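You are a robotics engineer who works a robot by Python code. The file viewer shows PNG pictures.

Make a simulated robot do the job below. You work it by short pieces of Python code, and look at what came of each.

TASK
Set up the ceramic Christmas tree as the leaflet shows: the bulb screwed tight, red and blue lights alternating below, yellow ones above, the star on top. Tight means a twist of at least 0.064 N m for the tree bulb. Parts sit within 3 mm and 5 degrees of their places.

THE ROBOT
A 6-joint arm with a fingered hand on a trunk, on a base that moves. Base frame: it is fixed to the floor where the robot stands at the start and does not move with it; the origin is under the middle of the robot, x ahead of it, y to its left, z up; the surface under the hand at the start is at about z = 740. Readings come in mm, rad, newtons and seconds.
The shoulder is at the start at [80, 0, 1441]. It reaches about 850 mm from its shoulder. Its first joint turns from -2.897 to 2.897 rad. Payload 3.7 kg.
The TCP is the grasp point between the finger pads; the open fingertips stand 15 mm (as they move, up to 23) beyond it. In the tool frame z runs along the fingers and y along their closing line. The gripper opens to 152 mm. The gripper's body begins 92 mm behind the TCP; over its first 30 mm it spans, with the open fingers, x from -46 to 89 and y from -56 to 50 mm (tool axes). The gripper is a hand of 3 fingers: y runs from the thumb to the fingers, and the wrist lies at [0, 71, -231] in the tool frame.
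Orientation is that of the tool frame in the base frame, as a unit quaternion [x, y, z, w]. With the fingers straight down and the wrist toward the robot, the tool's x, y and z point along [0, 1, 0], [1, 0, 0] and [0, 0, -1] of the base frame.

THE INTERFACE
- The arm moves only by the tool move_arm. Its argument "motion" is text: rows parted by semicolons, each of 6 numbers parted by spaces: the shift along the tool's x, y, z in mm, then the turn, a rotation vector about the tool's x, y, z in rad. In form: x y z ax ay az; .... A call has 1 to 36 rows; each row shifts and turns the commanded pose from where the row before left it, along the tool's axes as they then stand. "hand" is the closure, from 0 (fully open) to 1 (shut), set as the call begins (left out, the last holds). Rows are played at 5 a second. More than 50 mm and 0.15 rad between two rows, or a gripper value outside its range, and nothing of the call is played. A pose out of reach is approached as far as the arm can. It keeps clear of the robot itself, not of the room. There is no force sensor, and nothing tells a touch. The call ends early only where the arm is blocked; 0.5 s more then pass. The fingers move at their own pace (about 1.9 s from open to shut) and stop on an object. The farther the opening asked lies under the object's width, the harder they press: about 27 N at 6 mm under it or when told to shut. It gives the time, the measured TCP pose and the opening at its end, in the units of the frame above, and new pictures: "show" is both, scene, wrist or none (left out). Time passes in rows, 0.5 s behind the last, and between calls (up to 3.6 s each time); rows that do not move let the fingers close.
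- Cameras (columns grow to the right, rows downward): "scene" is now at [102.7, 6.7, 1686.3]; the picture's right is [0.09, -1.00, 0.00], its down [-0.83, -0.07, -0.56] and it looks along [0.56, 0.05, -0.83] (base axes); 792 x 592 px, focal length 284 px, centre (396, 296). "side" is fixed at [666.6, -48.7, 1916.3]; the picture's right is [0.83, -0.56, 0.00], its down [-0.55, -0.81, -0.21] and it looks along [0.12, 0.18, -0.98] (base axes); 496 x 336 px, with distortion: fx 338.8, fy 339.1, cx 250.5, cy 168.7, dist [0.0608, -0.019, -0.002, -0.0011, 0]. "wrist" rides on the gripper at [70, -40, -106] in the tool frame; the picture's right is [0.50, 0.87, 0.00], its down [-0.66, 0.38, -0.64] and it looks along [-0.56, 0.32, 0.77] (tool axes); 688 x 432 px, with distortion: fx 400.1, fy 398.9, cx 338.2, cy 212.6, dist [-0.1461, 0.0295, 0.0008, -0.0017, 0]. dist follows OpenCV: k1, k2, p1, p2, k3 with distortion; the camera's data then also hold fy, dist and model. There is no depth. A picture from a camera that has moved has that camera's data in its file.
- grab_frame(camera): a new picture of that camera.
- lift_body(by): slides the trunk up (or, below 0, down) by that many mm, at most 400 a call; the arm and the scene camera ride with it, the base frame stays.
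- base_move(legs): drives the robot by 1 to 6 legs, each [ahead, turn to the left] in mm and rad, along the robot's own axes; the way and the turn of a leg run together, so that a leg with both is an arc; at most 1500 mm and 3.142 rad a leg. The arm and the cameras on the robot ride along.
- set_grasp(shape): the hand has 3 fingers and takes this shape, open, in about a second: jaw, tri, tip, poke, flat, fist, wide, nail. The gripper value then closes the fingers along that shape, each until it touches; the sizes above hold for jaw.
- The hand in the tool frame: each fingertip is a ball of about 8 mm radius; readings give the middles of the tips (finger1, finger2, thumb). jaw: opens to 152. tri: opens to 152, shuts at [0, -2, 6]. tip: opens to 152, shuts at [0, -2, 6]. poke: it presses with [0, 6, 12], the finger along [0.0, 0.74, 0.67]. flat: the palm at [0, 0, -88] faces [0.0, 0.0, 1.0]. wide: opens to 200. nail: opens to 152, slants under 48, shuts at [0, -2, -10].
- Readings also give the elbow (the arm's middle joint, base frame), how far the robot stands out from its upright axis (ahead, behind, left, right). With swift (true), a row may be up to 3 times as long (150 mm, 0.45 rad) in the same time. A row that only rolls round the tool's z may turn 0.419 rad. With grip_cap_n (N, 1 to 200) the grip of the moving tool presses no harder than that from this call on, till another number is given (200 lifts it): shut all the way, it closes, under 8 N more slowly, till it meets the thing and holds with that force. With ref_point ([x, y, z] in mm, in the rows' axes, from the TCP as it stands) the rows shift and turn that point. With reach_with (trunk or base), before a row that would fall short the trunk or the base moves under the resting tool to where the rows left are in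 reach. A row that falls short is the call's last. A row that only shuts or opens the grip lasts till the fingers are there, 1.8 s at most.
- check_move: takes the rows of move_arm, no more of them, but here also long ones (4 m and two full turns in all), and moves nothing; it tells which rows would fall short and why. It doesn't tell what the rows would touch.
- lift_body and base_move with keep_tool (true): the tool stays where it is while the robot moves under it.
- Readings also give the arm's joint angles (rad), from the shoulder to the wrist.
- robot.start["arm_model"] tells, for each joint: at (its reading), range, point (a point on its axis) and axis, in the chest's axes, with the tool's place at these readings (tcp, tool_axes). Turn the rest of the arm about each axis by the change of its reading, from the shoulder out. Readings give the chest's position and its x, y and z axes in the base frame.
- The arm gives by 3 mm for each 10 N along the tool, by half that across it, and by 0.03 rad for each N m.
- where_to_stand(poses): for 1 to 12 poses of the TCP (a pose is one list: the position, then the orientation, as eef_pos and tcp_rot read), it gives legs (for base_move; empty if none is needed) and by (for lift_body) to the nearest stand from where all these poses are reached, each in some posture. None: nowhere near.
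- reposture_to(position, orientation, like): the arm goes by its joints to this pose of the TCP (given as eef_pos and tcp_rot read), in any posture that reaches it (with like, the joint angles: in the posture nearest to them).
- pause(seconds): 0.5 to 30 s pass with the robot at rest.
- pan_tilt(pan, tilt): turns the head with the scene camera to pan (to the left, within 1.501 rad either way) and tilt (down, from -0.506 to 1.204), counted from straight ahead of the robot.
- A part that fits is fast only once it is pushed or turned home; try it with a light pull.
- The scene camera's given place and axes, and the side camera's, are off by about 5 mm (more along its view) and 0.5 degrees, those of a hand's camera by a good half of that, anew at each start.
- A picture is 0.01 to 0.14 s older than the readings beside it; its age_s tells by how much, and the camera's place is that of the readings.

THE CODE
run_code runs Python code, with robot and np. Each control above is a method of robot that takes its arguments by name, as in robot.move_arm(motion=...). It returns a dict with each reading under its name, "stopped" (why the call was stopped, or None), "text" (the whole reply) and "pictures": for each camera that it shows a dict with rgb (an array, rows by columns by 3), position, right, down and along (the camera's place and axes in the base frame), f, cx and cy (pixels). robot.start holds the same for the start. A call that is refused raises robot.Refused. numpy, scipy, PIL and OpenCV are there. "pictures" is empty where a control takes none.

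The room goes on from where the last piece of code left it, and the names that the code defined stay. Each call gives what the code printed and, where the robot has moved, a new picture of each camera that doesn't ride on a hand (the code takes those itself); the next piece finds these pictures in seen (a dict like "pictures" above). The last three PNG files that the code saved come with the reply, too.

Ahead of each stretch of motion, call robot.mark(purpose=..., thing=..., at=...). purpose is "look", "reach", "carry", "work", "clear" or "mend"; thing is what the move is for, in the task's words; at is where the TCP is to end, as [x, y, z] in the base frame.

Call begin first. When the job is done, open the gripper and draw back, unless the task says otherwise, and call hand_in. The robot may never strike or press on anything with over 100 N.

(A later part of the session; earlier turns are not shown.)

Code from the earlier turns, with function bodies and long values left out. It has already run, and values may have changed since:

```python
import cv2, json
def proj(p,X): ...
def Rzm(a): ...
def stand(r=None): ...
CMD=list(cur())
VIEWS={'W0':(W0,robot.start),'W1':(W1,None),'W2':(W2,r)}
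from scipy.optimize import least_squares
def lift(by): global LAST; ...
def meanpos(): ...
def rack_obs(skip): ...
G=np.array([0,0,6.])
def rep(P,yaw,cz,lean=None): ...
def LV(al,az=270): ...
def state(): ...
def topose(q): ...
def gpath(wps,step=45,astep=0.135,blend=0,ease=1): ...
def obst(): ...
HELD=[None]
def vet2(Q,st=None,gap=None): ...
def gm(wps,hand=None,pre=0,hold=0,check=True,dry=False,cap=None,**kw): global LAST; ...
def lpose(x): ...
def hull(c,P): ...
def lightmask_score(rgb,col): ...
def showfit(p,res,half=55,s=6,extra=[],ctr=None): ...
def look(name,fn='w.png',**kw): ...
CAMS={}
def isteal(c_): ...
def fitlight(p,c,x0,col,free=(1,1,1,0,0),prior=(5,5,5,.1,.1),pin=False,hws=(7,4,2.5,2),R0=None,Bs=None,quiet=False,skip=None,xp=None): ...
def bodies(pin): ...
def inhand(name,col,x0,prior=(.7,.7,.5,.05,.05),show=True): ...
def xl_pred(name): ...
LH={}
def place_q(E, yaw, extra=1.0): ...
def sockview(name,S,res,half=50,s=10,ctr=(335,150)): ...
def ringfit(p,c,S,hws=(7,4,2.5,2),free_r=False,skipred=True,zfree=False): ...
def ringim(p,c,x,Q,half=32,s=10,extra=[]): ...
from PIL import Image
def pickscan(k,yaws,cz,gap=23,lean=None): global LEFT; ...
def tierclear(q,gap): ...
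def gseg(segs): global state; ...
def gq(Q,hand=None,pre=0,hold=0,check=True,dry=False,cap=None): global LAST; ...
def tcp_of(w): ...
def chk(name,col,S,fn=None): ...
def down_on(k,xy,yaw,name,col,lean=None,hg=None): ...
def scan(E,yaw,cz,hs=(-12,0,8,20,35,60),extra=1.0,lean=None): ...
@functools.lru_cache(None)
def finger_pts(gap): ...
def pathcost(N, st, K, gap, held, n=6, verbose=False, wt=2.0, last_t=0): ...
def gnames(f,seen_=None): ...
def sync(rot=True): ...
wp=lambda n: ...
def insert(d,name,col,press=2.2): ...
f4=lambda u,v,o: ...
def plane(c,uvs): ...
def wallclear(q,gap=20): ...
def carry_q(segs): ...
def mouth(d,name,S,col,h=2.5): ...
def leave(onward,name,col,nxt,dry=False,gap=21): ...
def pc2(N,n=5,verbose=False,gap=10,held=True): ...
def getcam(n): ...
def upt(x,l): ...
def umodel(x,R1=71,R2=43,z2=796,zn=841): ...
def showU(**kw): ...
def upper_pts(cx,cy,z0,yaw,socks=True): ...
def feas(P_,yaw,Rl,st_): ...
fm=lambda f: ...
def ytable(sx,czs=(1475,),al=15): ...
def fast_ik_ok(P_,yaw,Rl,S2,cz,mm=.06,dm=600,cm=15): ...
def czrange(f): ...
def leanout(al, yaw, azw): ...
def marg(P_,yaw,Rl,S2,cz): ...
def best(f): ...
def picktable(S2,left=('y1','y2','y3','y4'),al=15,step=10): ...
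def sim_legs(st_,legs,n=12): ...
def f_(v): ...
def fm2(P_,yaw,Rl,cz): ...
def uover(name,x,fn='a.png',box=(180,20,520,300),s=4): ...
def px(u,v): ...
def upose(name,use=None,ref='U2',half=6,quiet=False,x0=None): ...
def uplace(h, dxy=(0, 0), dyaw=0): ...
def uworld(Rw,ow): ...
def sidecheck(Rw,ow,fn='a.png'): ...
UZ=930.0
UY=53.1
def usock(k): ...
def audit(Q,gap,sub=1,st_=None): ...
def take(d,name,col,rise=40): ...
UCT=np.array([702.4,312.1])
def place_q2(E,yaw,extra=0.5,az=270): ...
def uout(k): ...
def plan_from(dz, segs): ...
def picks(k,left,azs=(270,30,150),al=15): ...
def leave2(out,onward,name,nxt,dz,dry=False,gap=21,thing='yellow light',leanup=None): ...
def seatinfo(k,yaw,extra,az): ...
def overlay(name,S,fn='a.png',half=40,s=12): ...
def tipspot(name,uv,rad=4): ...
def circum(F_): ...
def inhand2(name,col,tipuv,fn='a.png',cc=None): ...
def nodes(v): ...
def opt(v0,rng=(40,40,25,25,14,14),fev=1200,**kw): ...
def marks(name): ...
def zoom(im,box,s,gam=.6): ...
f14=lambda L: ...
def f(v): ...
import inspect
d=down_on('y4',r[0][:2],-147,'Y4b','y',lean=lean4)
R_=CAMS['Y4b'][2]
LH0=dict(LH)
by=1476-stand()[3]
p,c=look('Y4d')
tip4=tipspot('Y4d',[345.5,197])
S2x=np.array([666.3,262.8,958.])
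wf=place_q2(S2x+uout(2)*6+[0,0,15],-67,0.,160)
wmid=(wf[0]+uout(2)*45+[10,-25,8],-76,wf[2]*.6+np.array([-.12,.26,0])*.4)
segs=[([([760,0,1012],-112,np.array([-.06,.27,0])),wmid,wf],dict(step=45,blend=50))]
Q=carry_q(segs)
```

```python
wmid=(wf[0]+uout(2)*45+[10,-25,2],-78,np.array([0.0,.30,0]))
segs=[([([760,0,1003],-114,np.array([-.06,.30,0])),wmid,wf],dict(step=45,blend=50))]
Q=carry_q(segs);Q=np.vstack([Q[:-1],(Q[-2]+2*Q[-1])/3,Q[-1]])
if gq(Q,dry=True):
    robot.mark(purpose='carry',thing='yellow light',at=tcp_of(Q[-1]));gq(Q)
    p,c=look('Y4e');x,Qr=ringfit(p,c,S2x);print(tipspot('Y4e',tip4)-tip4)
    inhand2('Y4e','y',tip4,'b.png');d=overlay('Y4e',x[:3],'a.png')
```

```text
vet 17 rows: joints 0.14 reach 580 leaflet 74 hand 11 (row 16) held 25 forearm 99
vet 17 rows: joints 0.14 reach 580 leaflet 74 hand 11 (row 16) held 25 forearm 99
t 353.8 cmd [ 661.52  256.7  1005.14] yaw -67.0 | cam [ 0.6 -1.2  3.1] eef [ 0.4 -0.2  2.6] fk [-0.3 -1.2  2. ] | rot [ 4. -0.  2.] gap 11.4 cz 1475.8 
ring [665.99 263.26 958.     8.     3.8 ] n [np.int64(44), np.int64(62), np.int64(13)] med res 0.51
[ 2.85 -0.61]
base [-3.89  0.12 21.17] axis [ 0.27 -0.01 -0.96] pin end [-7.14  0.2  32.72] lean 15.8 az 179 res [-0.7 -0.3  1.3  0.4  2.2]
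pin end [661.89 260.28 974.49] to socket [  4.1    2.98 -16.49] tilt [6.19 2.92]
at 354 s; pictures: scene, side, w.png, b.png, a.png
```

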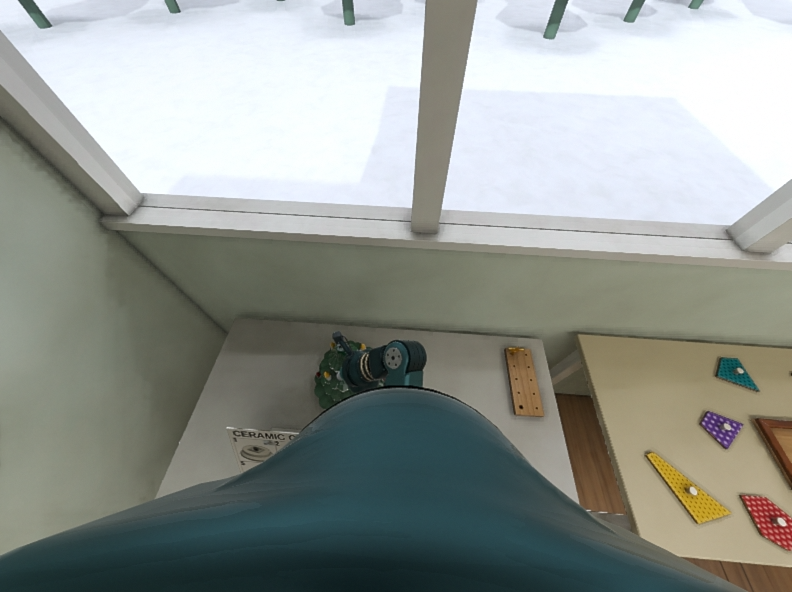

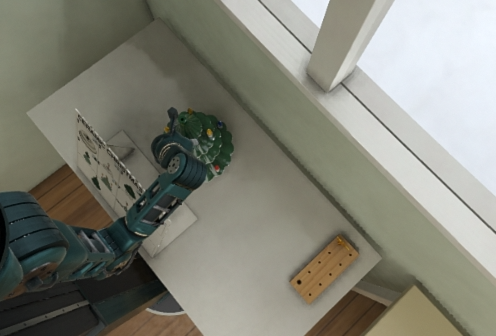

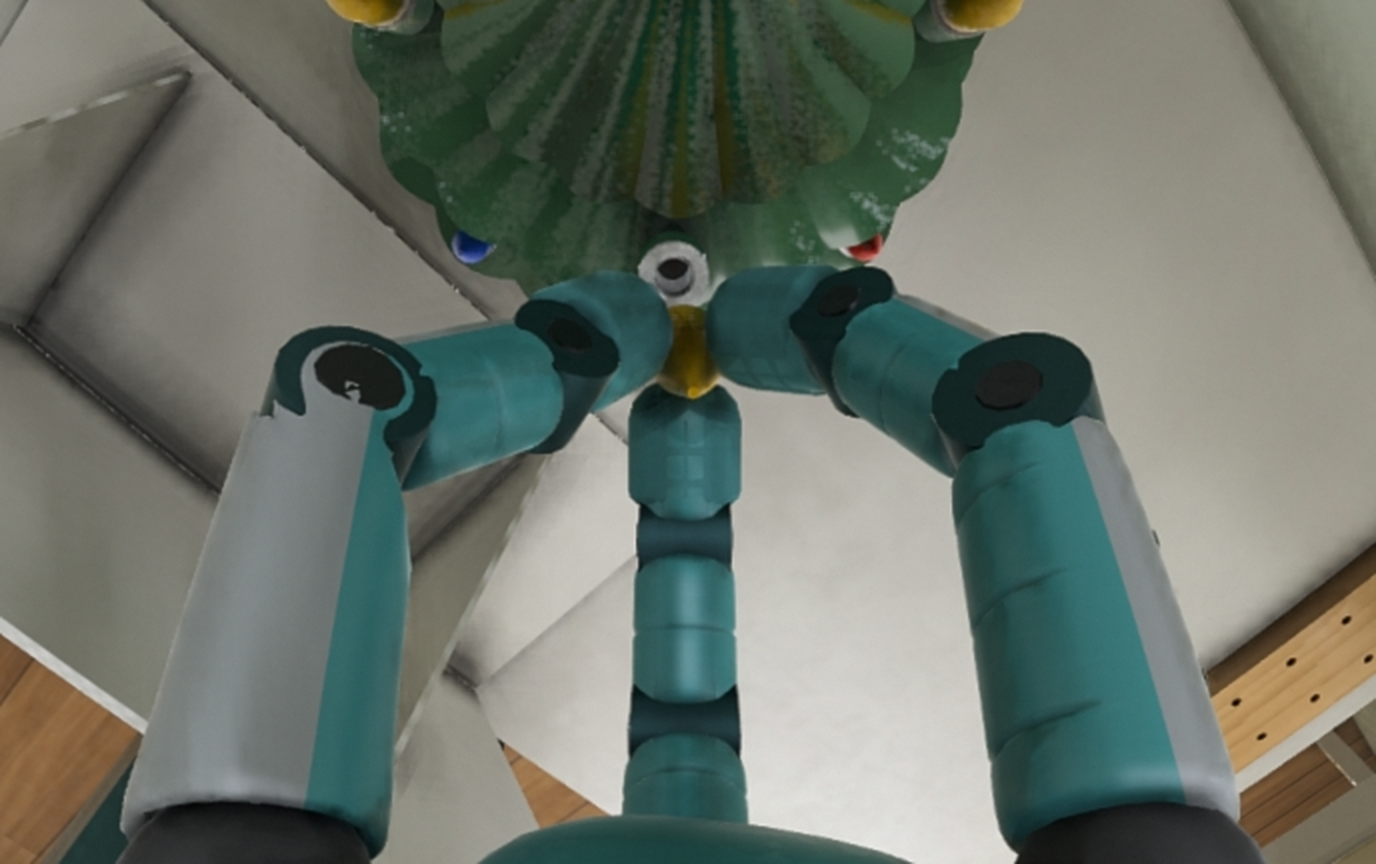

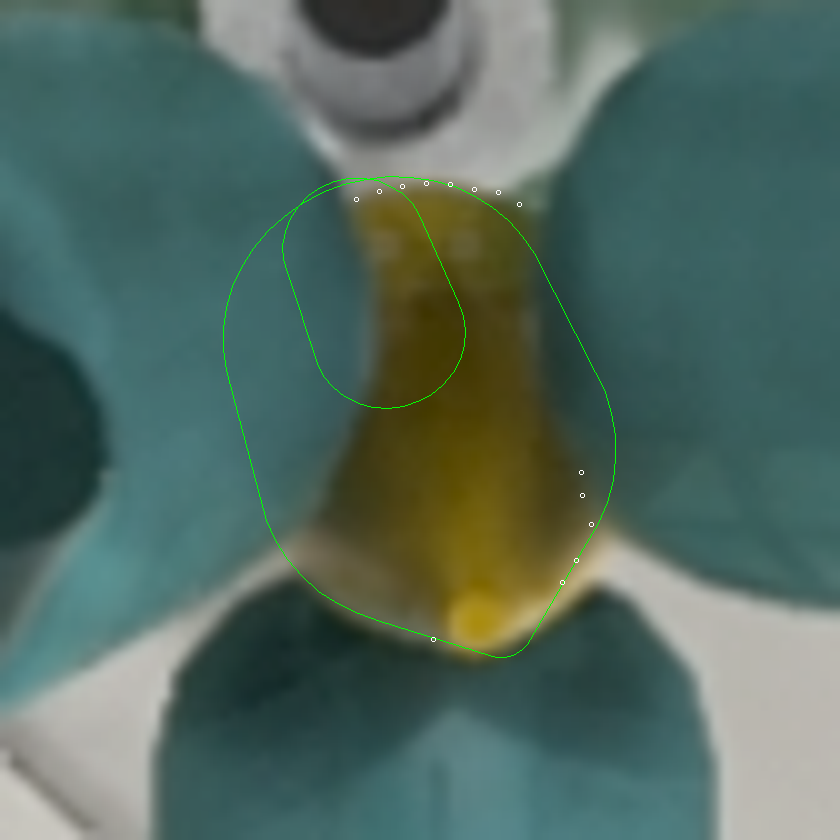

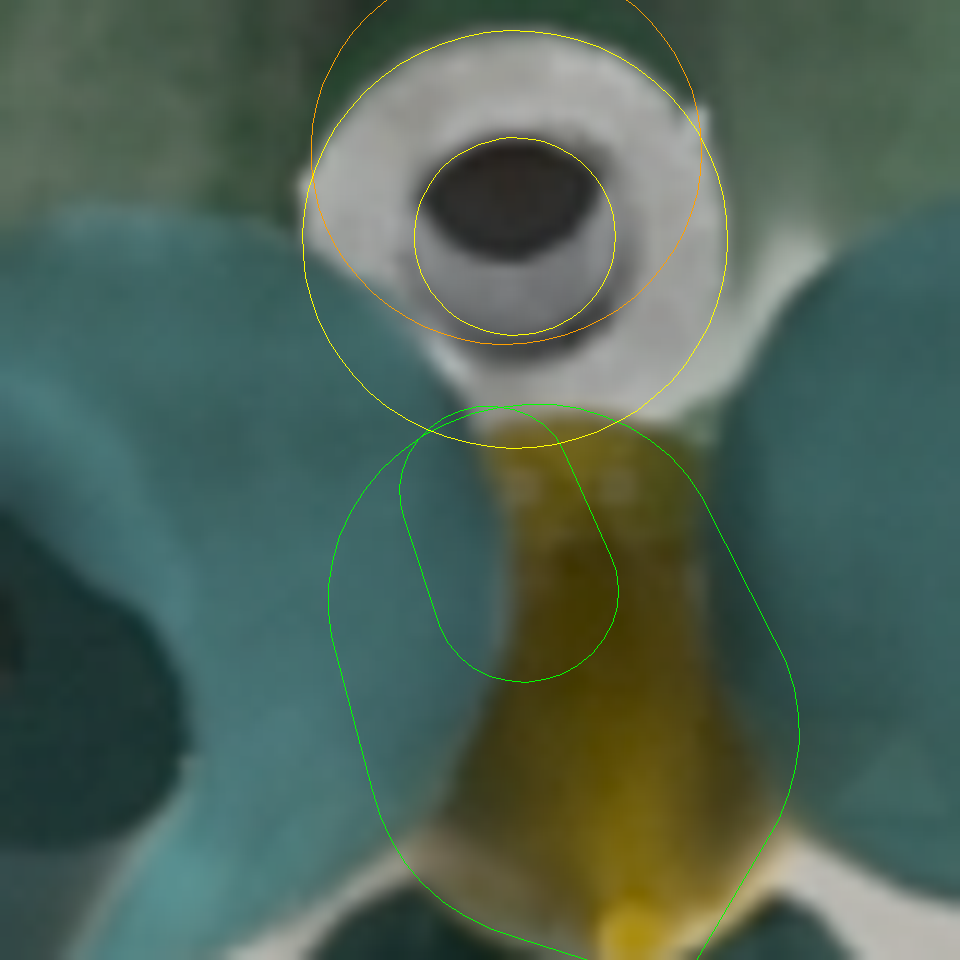

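```python
def ymap(name,box=(315,140,370,210),s=12):
    im=VIEWS[name][0]['rgb'][box[1]:box[3],box[0]:box[2]].astype(np.float32)+4
    sat=(im[...,0]+im[...,1]-2*im[...,2])/(im.sum(2));sat=np.clip((sat+.1)/.9,0,1)*255
    a=Image.fromarray(sat.astype(np.uint8)).resize(((box[2]-box[0])*s,(box[3]-box[1])*s),Image.BICUBIC).convert('RGB')
    b=Image.fromarray((np.clip(im/ np.percentile(im,97),0,1)**.6*255).astype(np.uint8)).resize(a.size,Image.LANCZOS)
    return np.hstack([np.array(a),np.array(b)])
Image.fromarray(ymap('Y4e')).save('a.png');Image.fromarray(ymap('Y4d')).save('b.png');Image.fromarray(ymap('Y4c')).save('w.png')
print(VIEWS['Y4e'][1]['fingertips'],VIEWS['Y4d'][1]['fingertips'],VIEWS['Y4c'][1]['fingertips'],G)
```

```text
[[11.0, 6.0, 4.9], [-10.2, 6.6, 5.1], [-0.3, -12.6, 4.6]] [[11.0, 6.0, 4.9], [-10.2, 6.6, 5.1], [0.6, -12.2, 5.7]] [[11.0, 6.0, 4.9], [-10.2, 6.6, 5.1], [0.6, -12.2, 5.7]] [0. 0. 6.]
at 354 s; pictures: a.png, b.png, w.png
```

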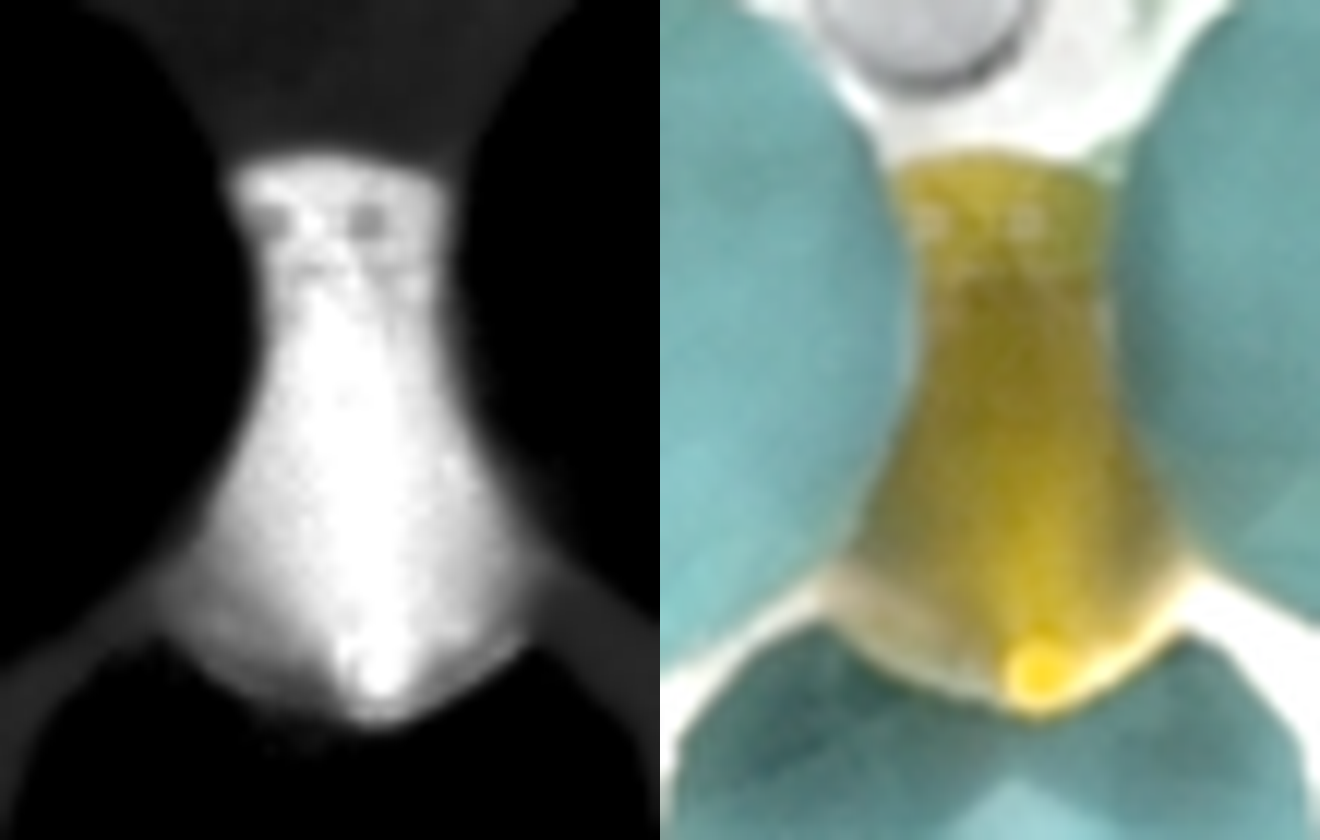

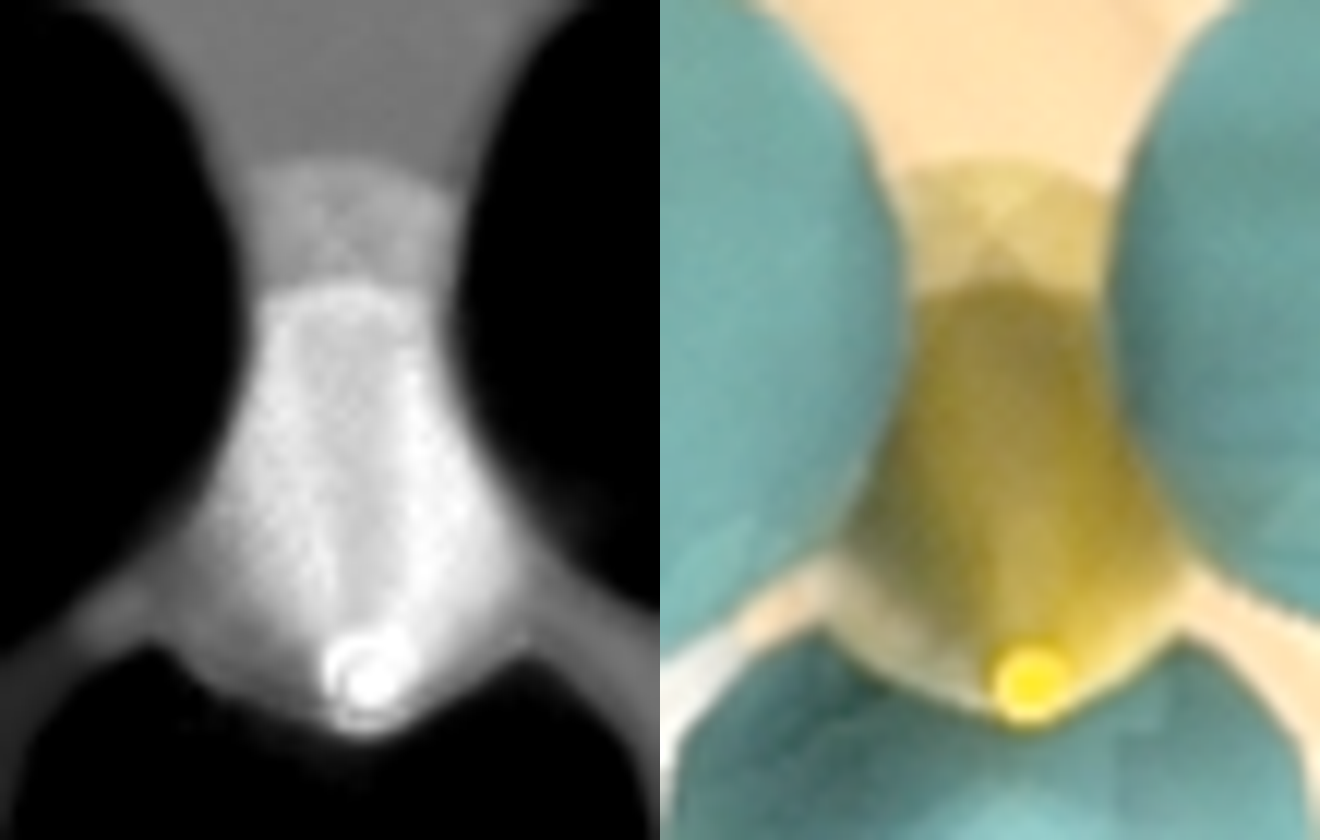

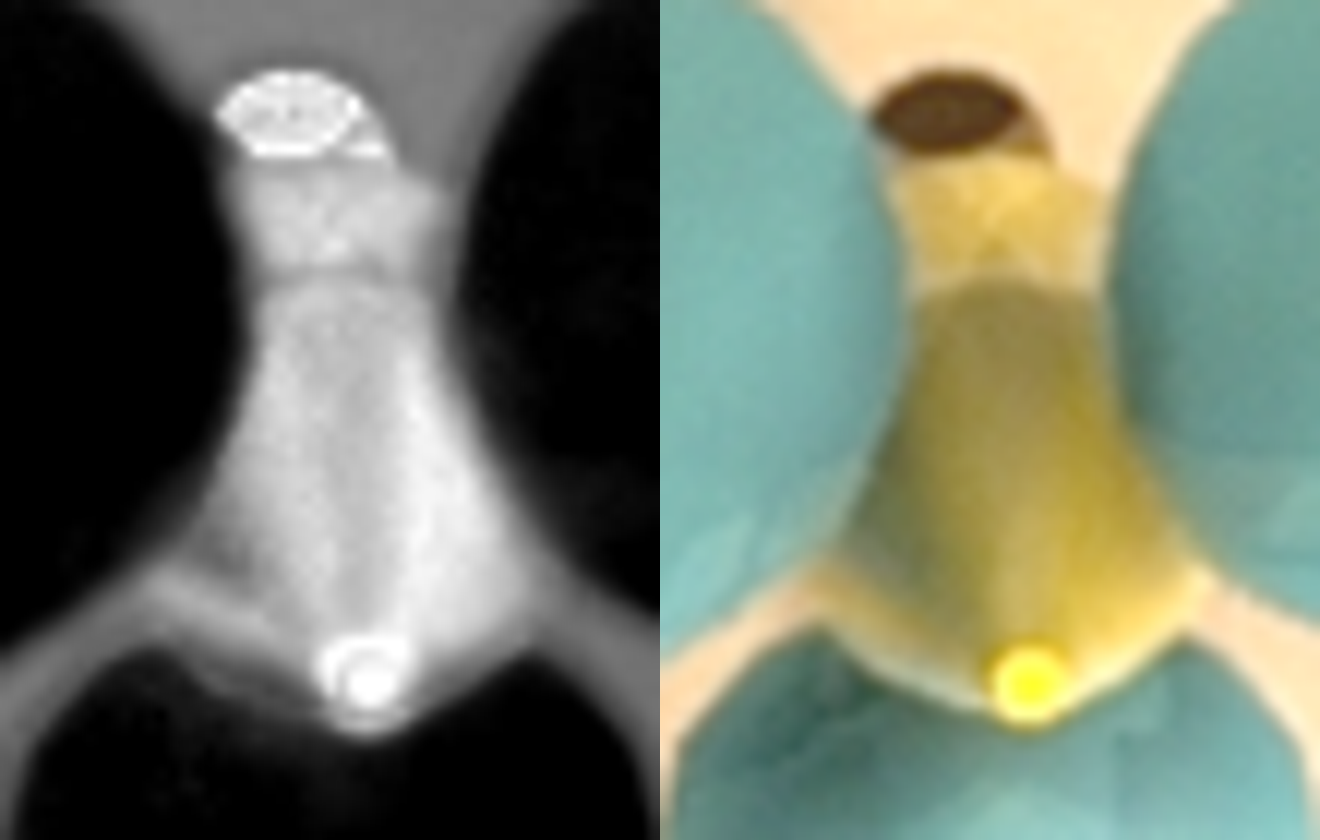

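```python
def zz(P,box=(315,140),s=12): return (np.array(P,float)+.5)/s-.5+box
def manfit(name,pts,tip,fn='b.png',cc=None):
    c_,t_,R_=CAMS[name];p_=VIEWS[name][0];sv=dict(LH);LH.update(LH0);x0=xl_pred(name);Bs=bodies(True)
    cc=circum(VIEWS[name][1]['fingertips'])*[.6,.6,0]+[0,0,5.6] if cc is None else cc
    def f(x):
        Rl,o=lpose(x);Hs=[hull(c_,B@Rl.T+o).astype(np.float32) for B in Bs]
        e=[max(cv2.pointPolygonTest(H,(float(a),float(b)),True) for H in Hs) for a,b in pts]
        O_=R_.T@(o-t_);A_=R_.T@Rl[:,2];s_=(cc[2]-O_[2])/A_[2];P_=O_+s_*A_
        return np.r_[np.array(e)/.5,(proj(c_,(o+28.5*Rl[:,2])[None])[0]-tip)/.2,(P_[:2]-cc[:2])/.4,(s_-14.4)/.8]
    sc=np.array([1,1,1,.03,.03])
    s_=least_squares(lambda v:f(x0+(v-1)*sc),np.ones(5),loss='soft_l1',diff_step=2e-2)
    x=x0+(s_.x-1)*sc;Rl,o=lpose(x);LH['O']=R_.T@(o-t_);LH['A']=R_.T@Rl[:,2];HELD[0]=np.array([LH['O']-12*LH['A']])
    print('base',LH['O'],'axis',LH['A'],'pin end',HELD[0][0],'lean %.1f az %.0f'%(np.degrees(np.arccos(-LH['A'][2])),np.degrees(np.arctan2(-LH['A'][1],-LH['A'][0]))%360),'res',s_.fun.round(1))
    showfit(p_,(x,np.array(pts),[hull(c_,B@Rl.T+o) for B in Bs]),half=36,s=12).save(fn)
ptsd=zz([(255,178),(290,163),(330,157),(370,161),(410,174),(440,188),(158,605),(200,657),(260,692),(315,712),(420,707),(470,675),(520,632),(545,585)])
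manfit('Y4d',ptsd,zz([(368,684)])[0],'w.png')
ptse=zz([(245,172),(280,158),(320,150),(360,155),(400,168),(430,180),(160,605),(200,650),(260,685),(330,705),(430,702),(480,668),(525,628),(545,580)])
manfit('Y4e',ptse,zz([(380,675)])[0])
x,Qr=ringfit(VIEWS['Y4e'][0],CAMS['Y4e'][0],S2x)
d=overlay('Y4e',x[:3],'a.png')
```

```text
base [-2.49  1.51 18.91] axis [ 0.25 -0.12 -0.96] pin end [-5.48  2.94 30.44] lean 16.0 az 154 res [-0.1 -0.7 -0.9 -0.6 -0.2 -0.2 -0.3 -1.  -0.9 -0.9 -1.3 -1.2 -1.   0.1  0.   1.2  2.1 -0.5 -0.7]
base [-2.39  1.16 18.82] axis [ 0.26 -0.1  -0.96] pin end [-5.53  2.4  30.33] lean 16.3 az 158 res [-0.2 -0.7 -1.1 -0.6 -0.1 -0.2 -0.6 -0.7 -0.8 -0.6 -1.9 -2.  -1.8  0.   0.1  1.2  2.7 -0.4 -0.8]
ring [665.99 263.26 958.     8.     3.8 ] n [np.int64(44), np.int64(62), np.int64(13)] med res 0.51
pin end [663.76 258.34 976.93] to socket [  2.23   4.92 -18.93] tilt [1.31 0.17]
at 354 s; pictures: w.png, b.png, a.png
```

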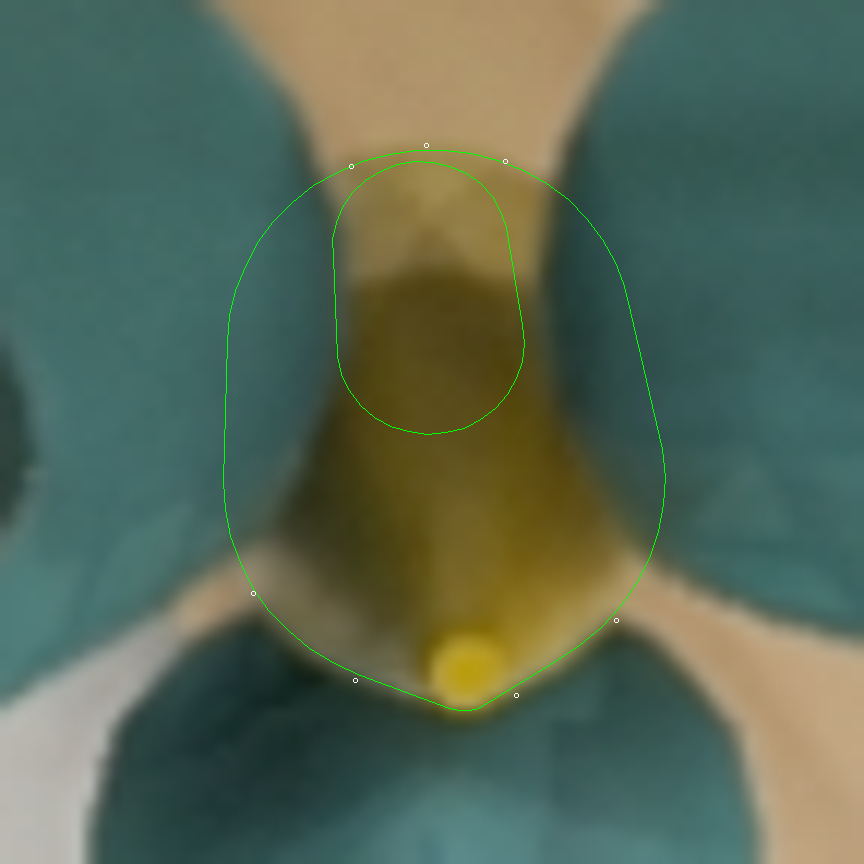

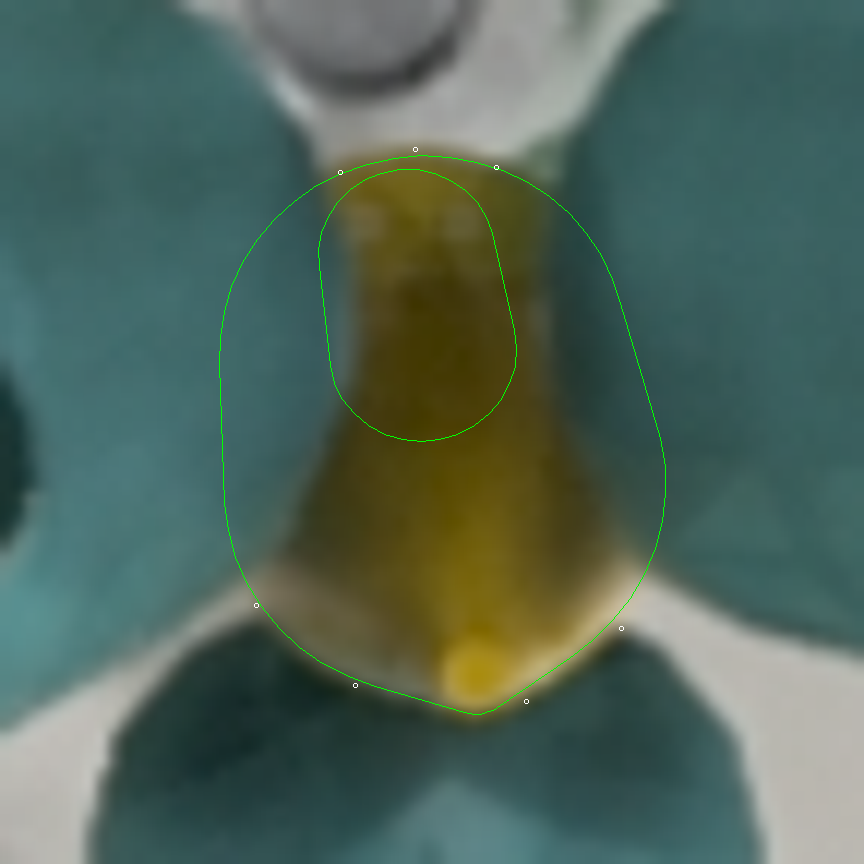

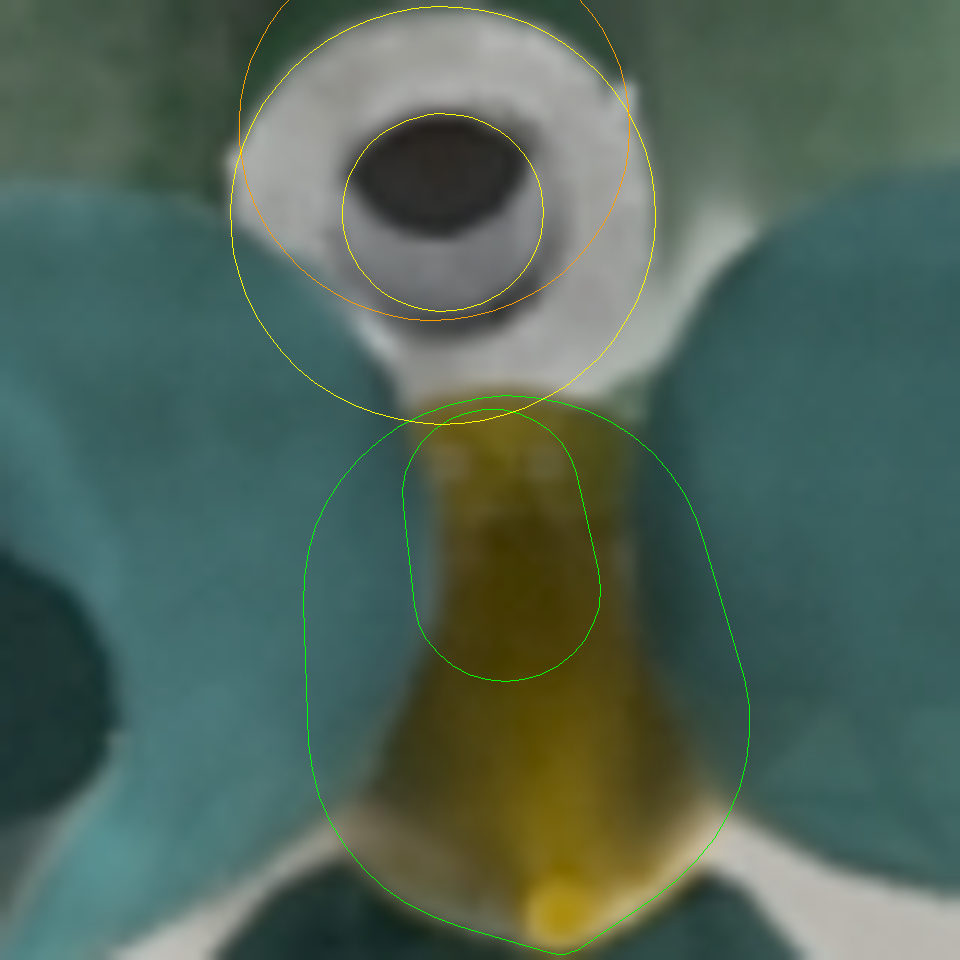

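```python
S2e=x[:3].copy()
d,S2m=mouth(d+[-.1,-.2,0],'Y4f',S2e,'y',h=3)
Image.fromarray(ymap('Y4f')).save('a.png')
```

```text
vet 5 rows: joints 0.14 reach 353 leaflet 97 hand 4 (row 4) held 14 forearm 99
t 355.1 cmd [663.9  260.55 991.76] yaw -67.0 | cam [-0.7  0.7  0.4] eef [ 0.4  0.5 -0.2] fk [-0.6 -0.4  0.1] | rot [5. 0. 2.] gap 11.5 cz 1475.8 
ring [665.91 263.89 958.     8.     3.8 ] n [np.int64(17), np.int64(26), np.int64(0)] med res 0.50
pin end [665.57 263.31 961.09] to socket [ 0.34  0.58 -3.09] tilt [1.36 0.2 ]
at 355 s; pictures: scene, side, w.png, b.png, a.png
```

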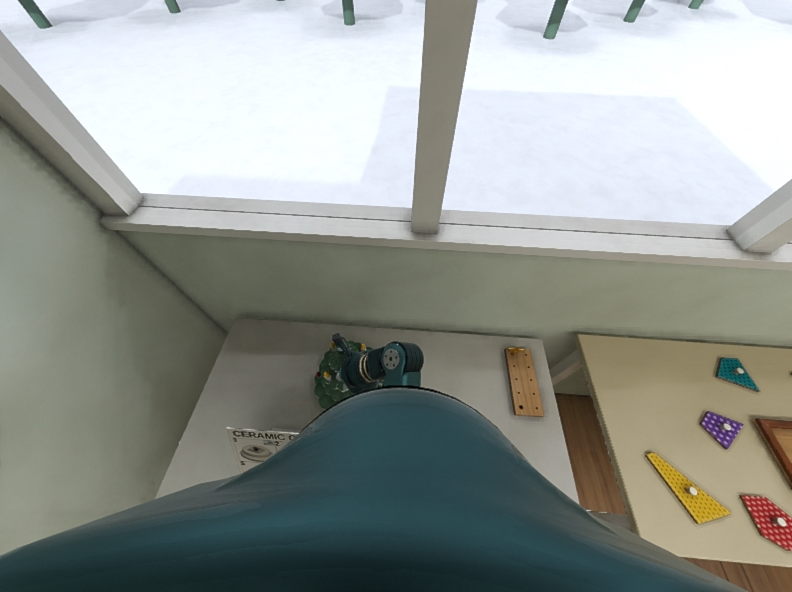

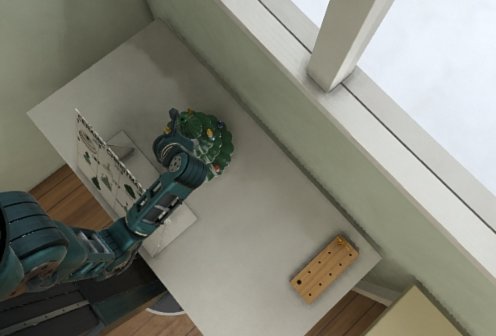

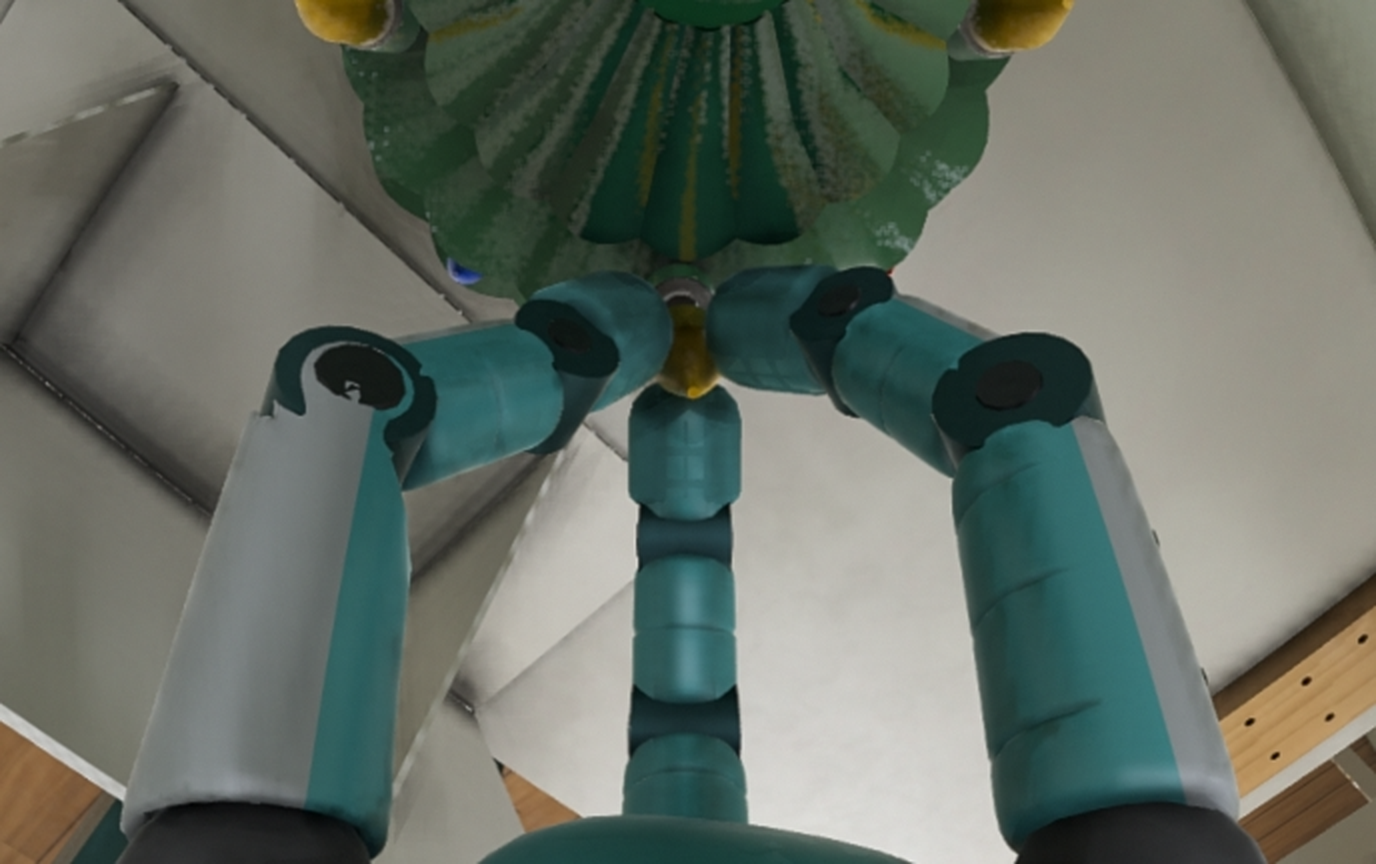

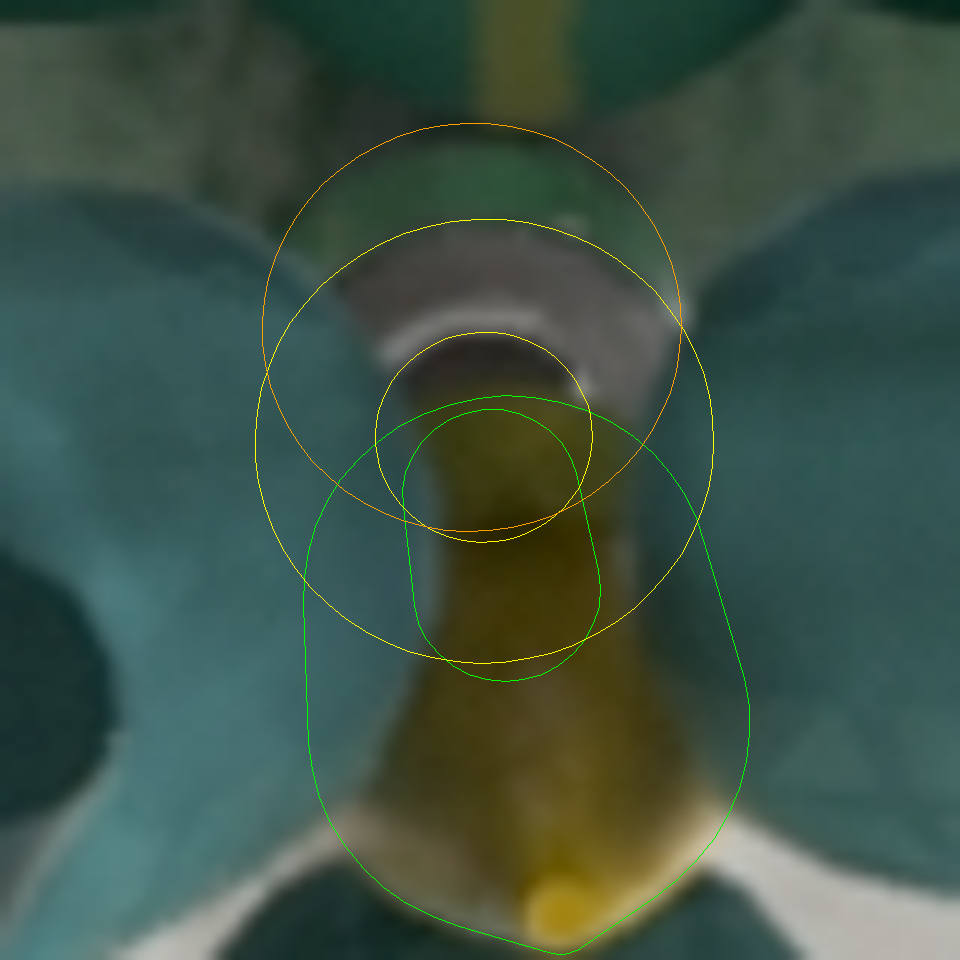

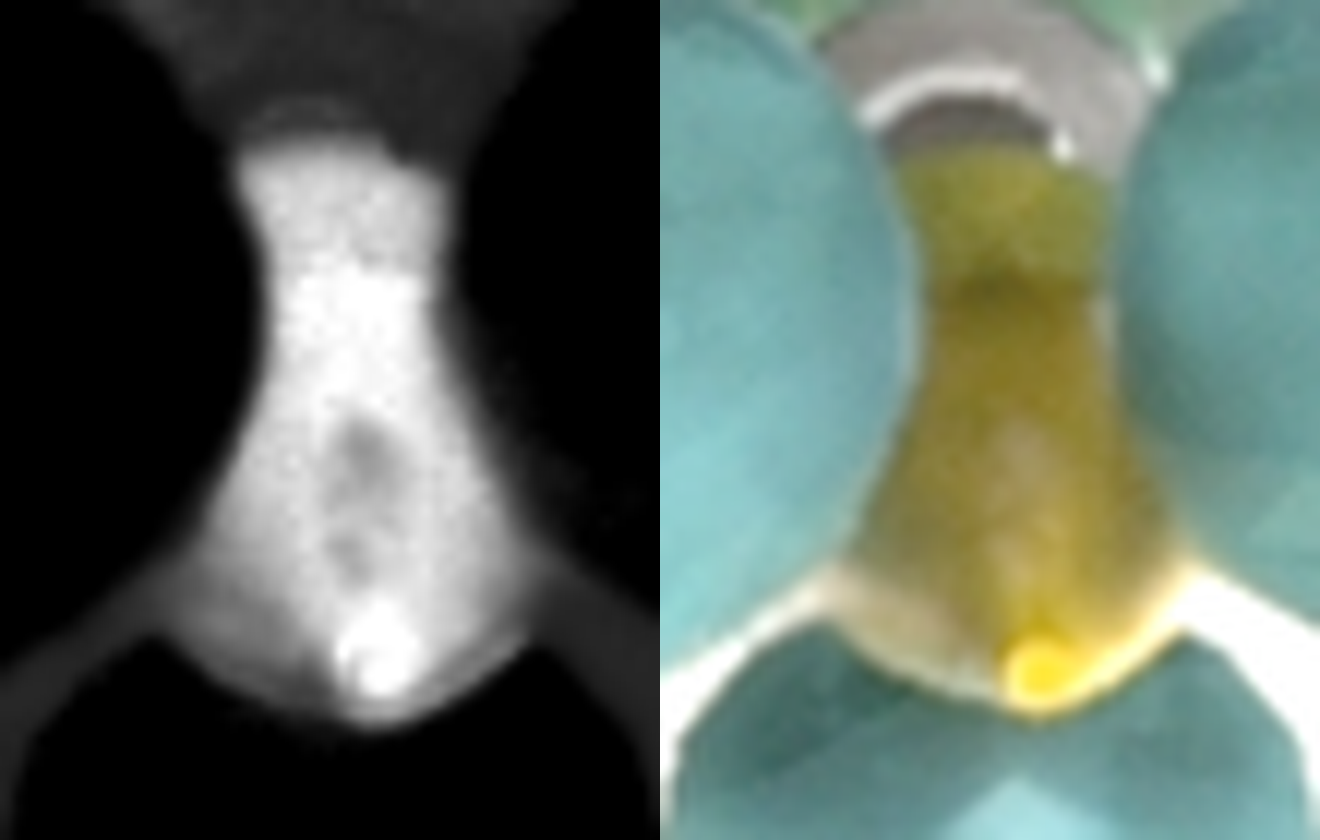

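```python
z00=meanpos().copy();sync(False);q=state()
Q=gseg([([(q[:3]+[0,.4,-1.5],q[3],q[4:])],dict(step=5)),([(q[:3]+[0,.4,-8],q[3],q[4:])],dict(step=3.3,ease=0))])
robot.mark(purpose='work',thing='yellow light',at=tcp_of(Q[-1]));gq(Q,check=False)
print('moved',meanpos()-z00)
p,c=look('Y4g');print('base of light',CAMS['Y4g'][1]+CAMS['Y4g'][2]@LH['O'])
x,Qr=ringfit(p,c,S2m);overlay('Y4g',x[:3],'b.png')
sidecheck(Rzm(np.radians(UY)),np.r_[UCT,UZ],'a.png')
```

```text
vet 3 rows: joints 0.19 reach 359 leaflet 96 hand 3 (row 0) held 7 forearm 99
t 356.1 cmd [663.59 261.18 983.85] yaw -67.0 | cam [-0.  -1.4  0.7] eef [-0.3 -0.2 -0.6] fk [-1.  -0.3 -0.4] | rot [ 5. -0.  2.] gap 11.5 cz 1475.8 
moved [-0.44 -0.24 -8.09]
base of light [665.18 262.79 965.01]
ring [666.09 263.54 958.     8.     3.8 ] n [np.int64(0), np.int64(9), np.int64(0)] med res 0.13
pin end [665.15 263.08 953.01] to socket [0.94 0.47 4.99] tilt [1.37 0.15]
at 356 s; pictures: scene, side, w.png, b.png, a.png
```

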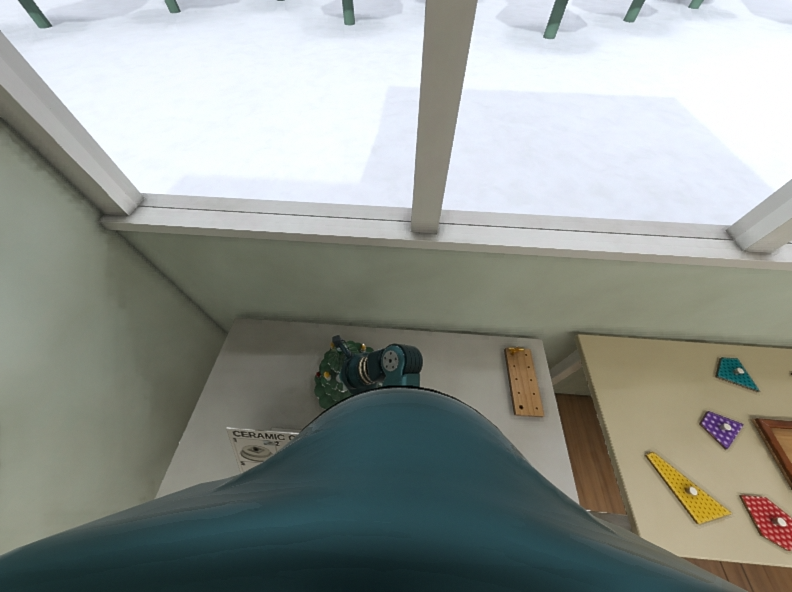

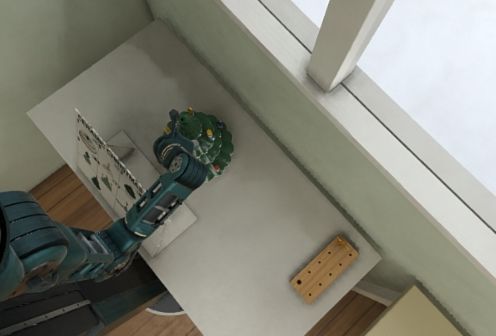

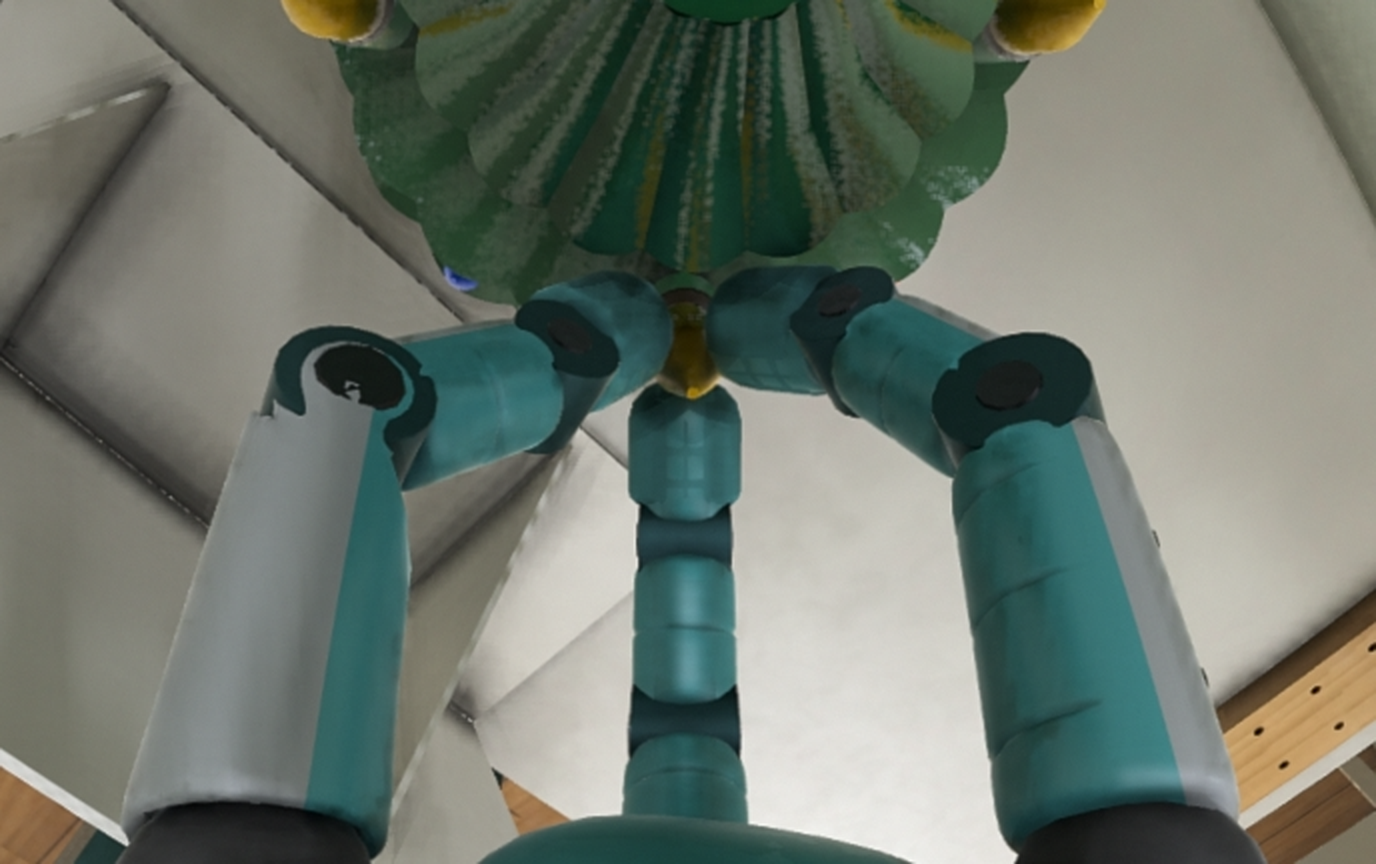

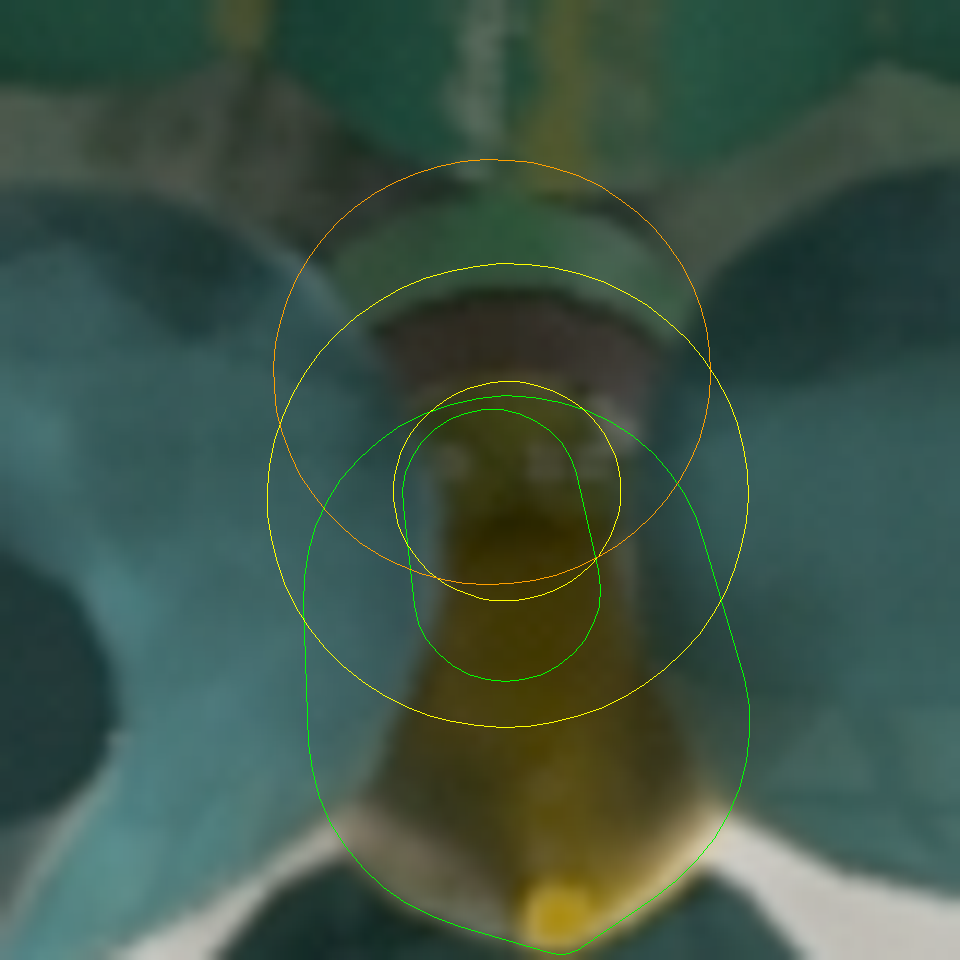

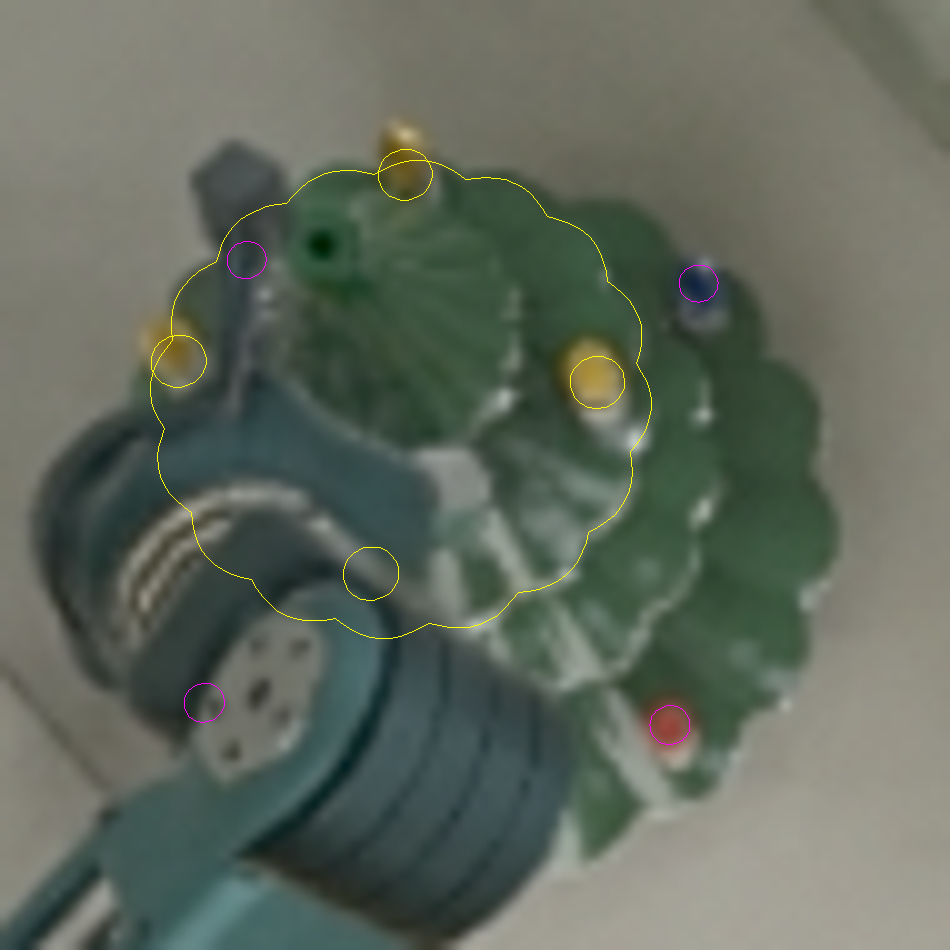

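```python
z00=meanpos().copy();sync(False);q=state()
w=(q[:3]+[0.2,0,-7.6],q[3],q[4:])
robot.mark(purpose='work',thing='yellow light',at=tcp_of(w));gm([w],step=3.9,check=False,ease=0)
print('moved',meanpos()-z00)
p,c=look('Y4h');print('base of light',CAMS['Y4h'][1]+CAMS['Y4h'][2]@LH['O'])
overlay('Y4h',[665.6,263,958],'b.png')
sidecheck(Rzm(np.radians(UY)),np.r_[UCT,UZ],'a.png')
```

```text
vet 2 rows: joints 0.21 reach 365 leaflet 95 hand 4 (row 0) held 2 forearm 99
t 356.8 cmd [663.35 260.54 976.17] yaw -67.0 | cam [1.8 1.4 1.1] eef [-0.2  1.6  1.3] fk [-0.1  0.9  1.3] | rot [ 6. -1.  2.] gap 11.7 cz 1475.9 
moved [ 0.69  1.28 -6.35]
base of light [665.89 264.09 958.66]
pin end [665.87 264.39 946.67] to socket [-0.27 -1.39 11.33] tilt [1.42 0.1 ]
at 357 s; pictures: scene, side, w.png, b.png, a.png
```

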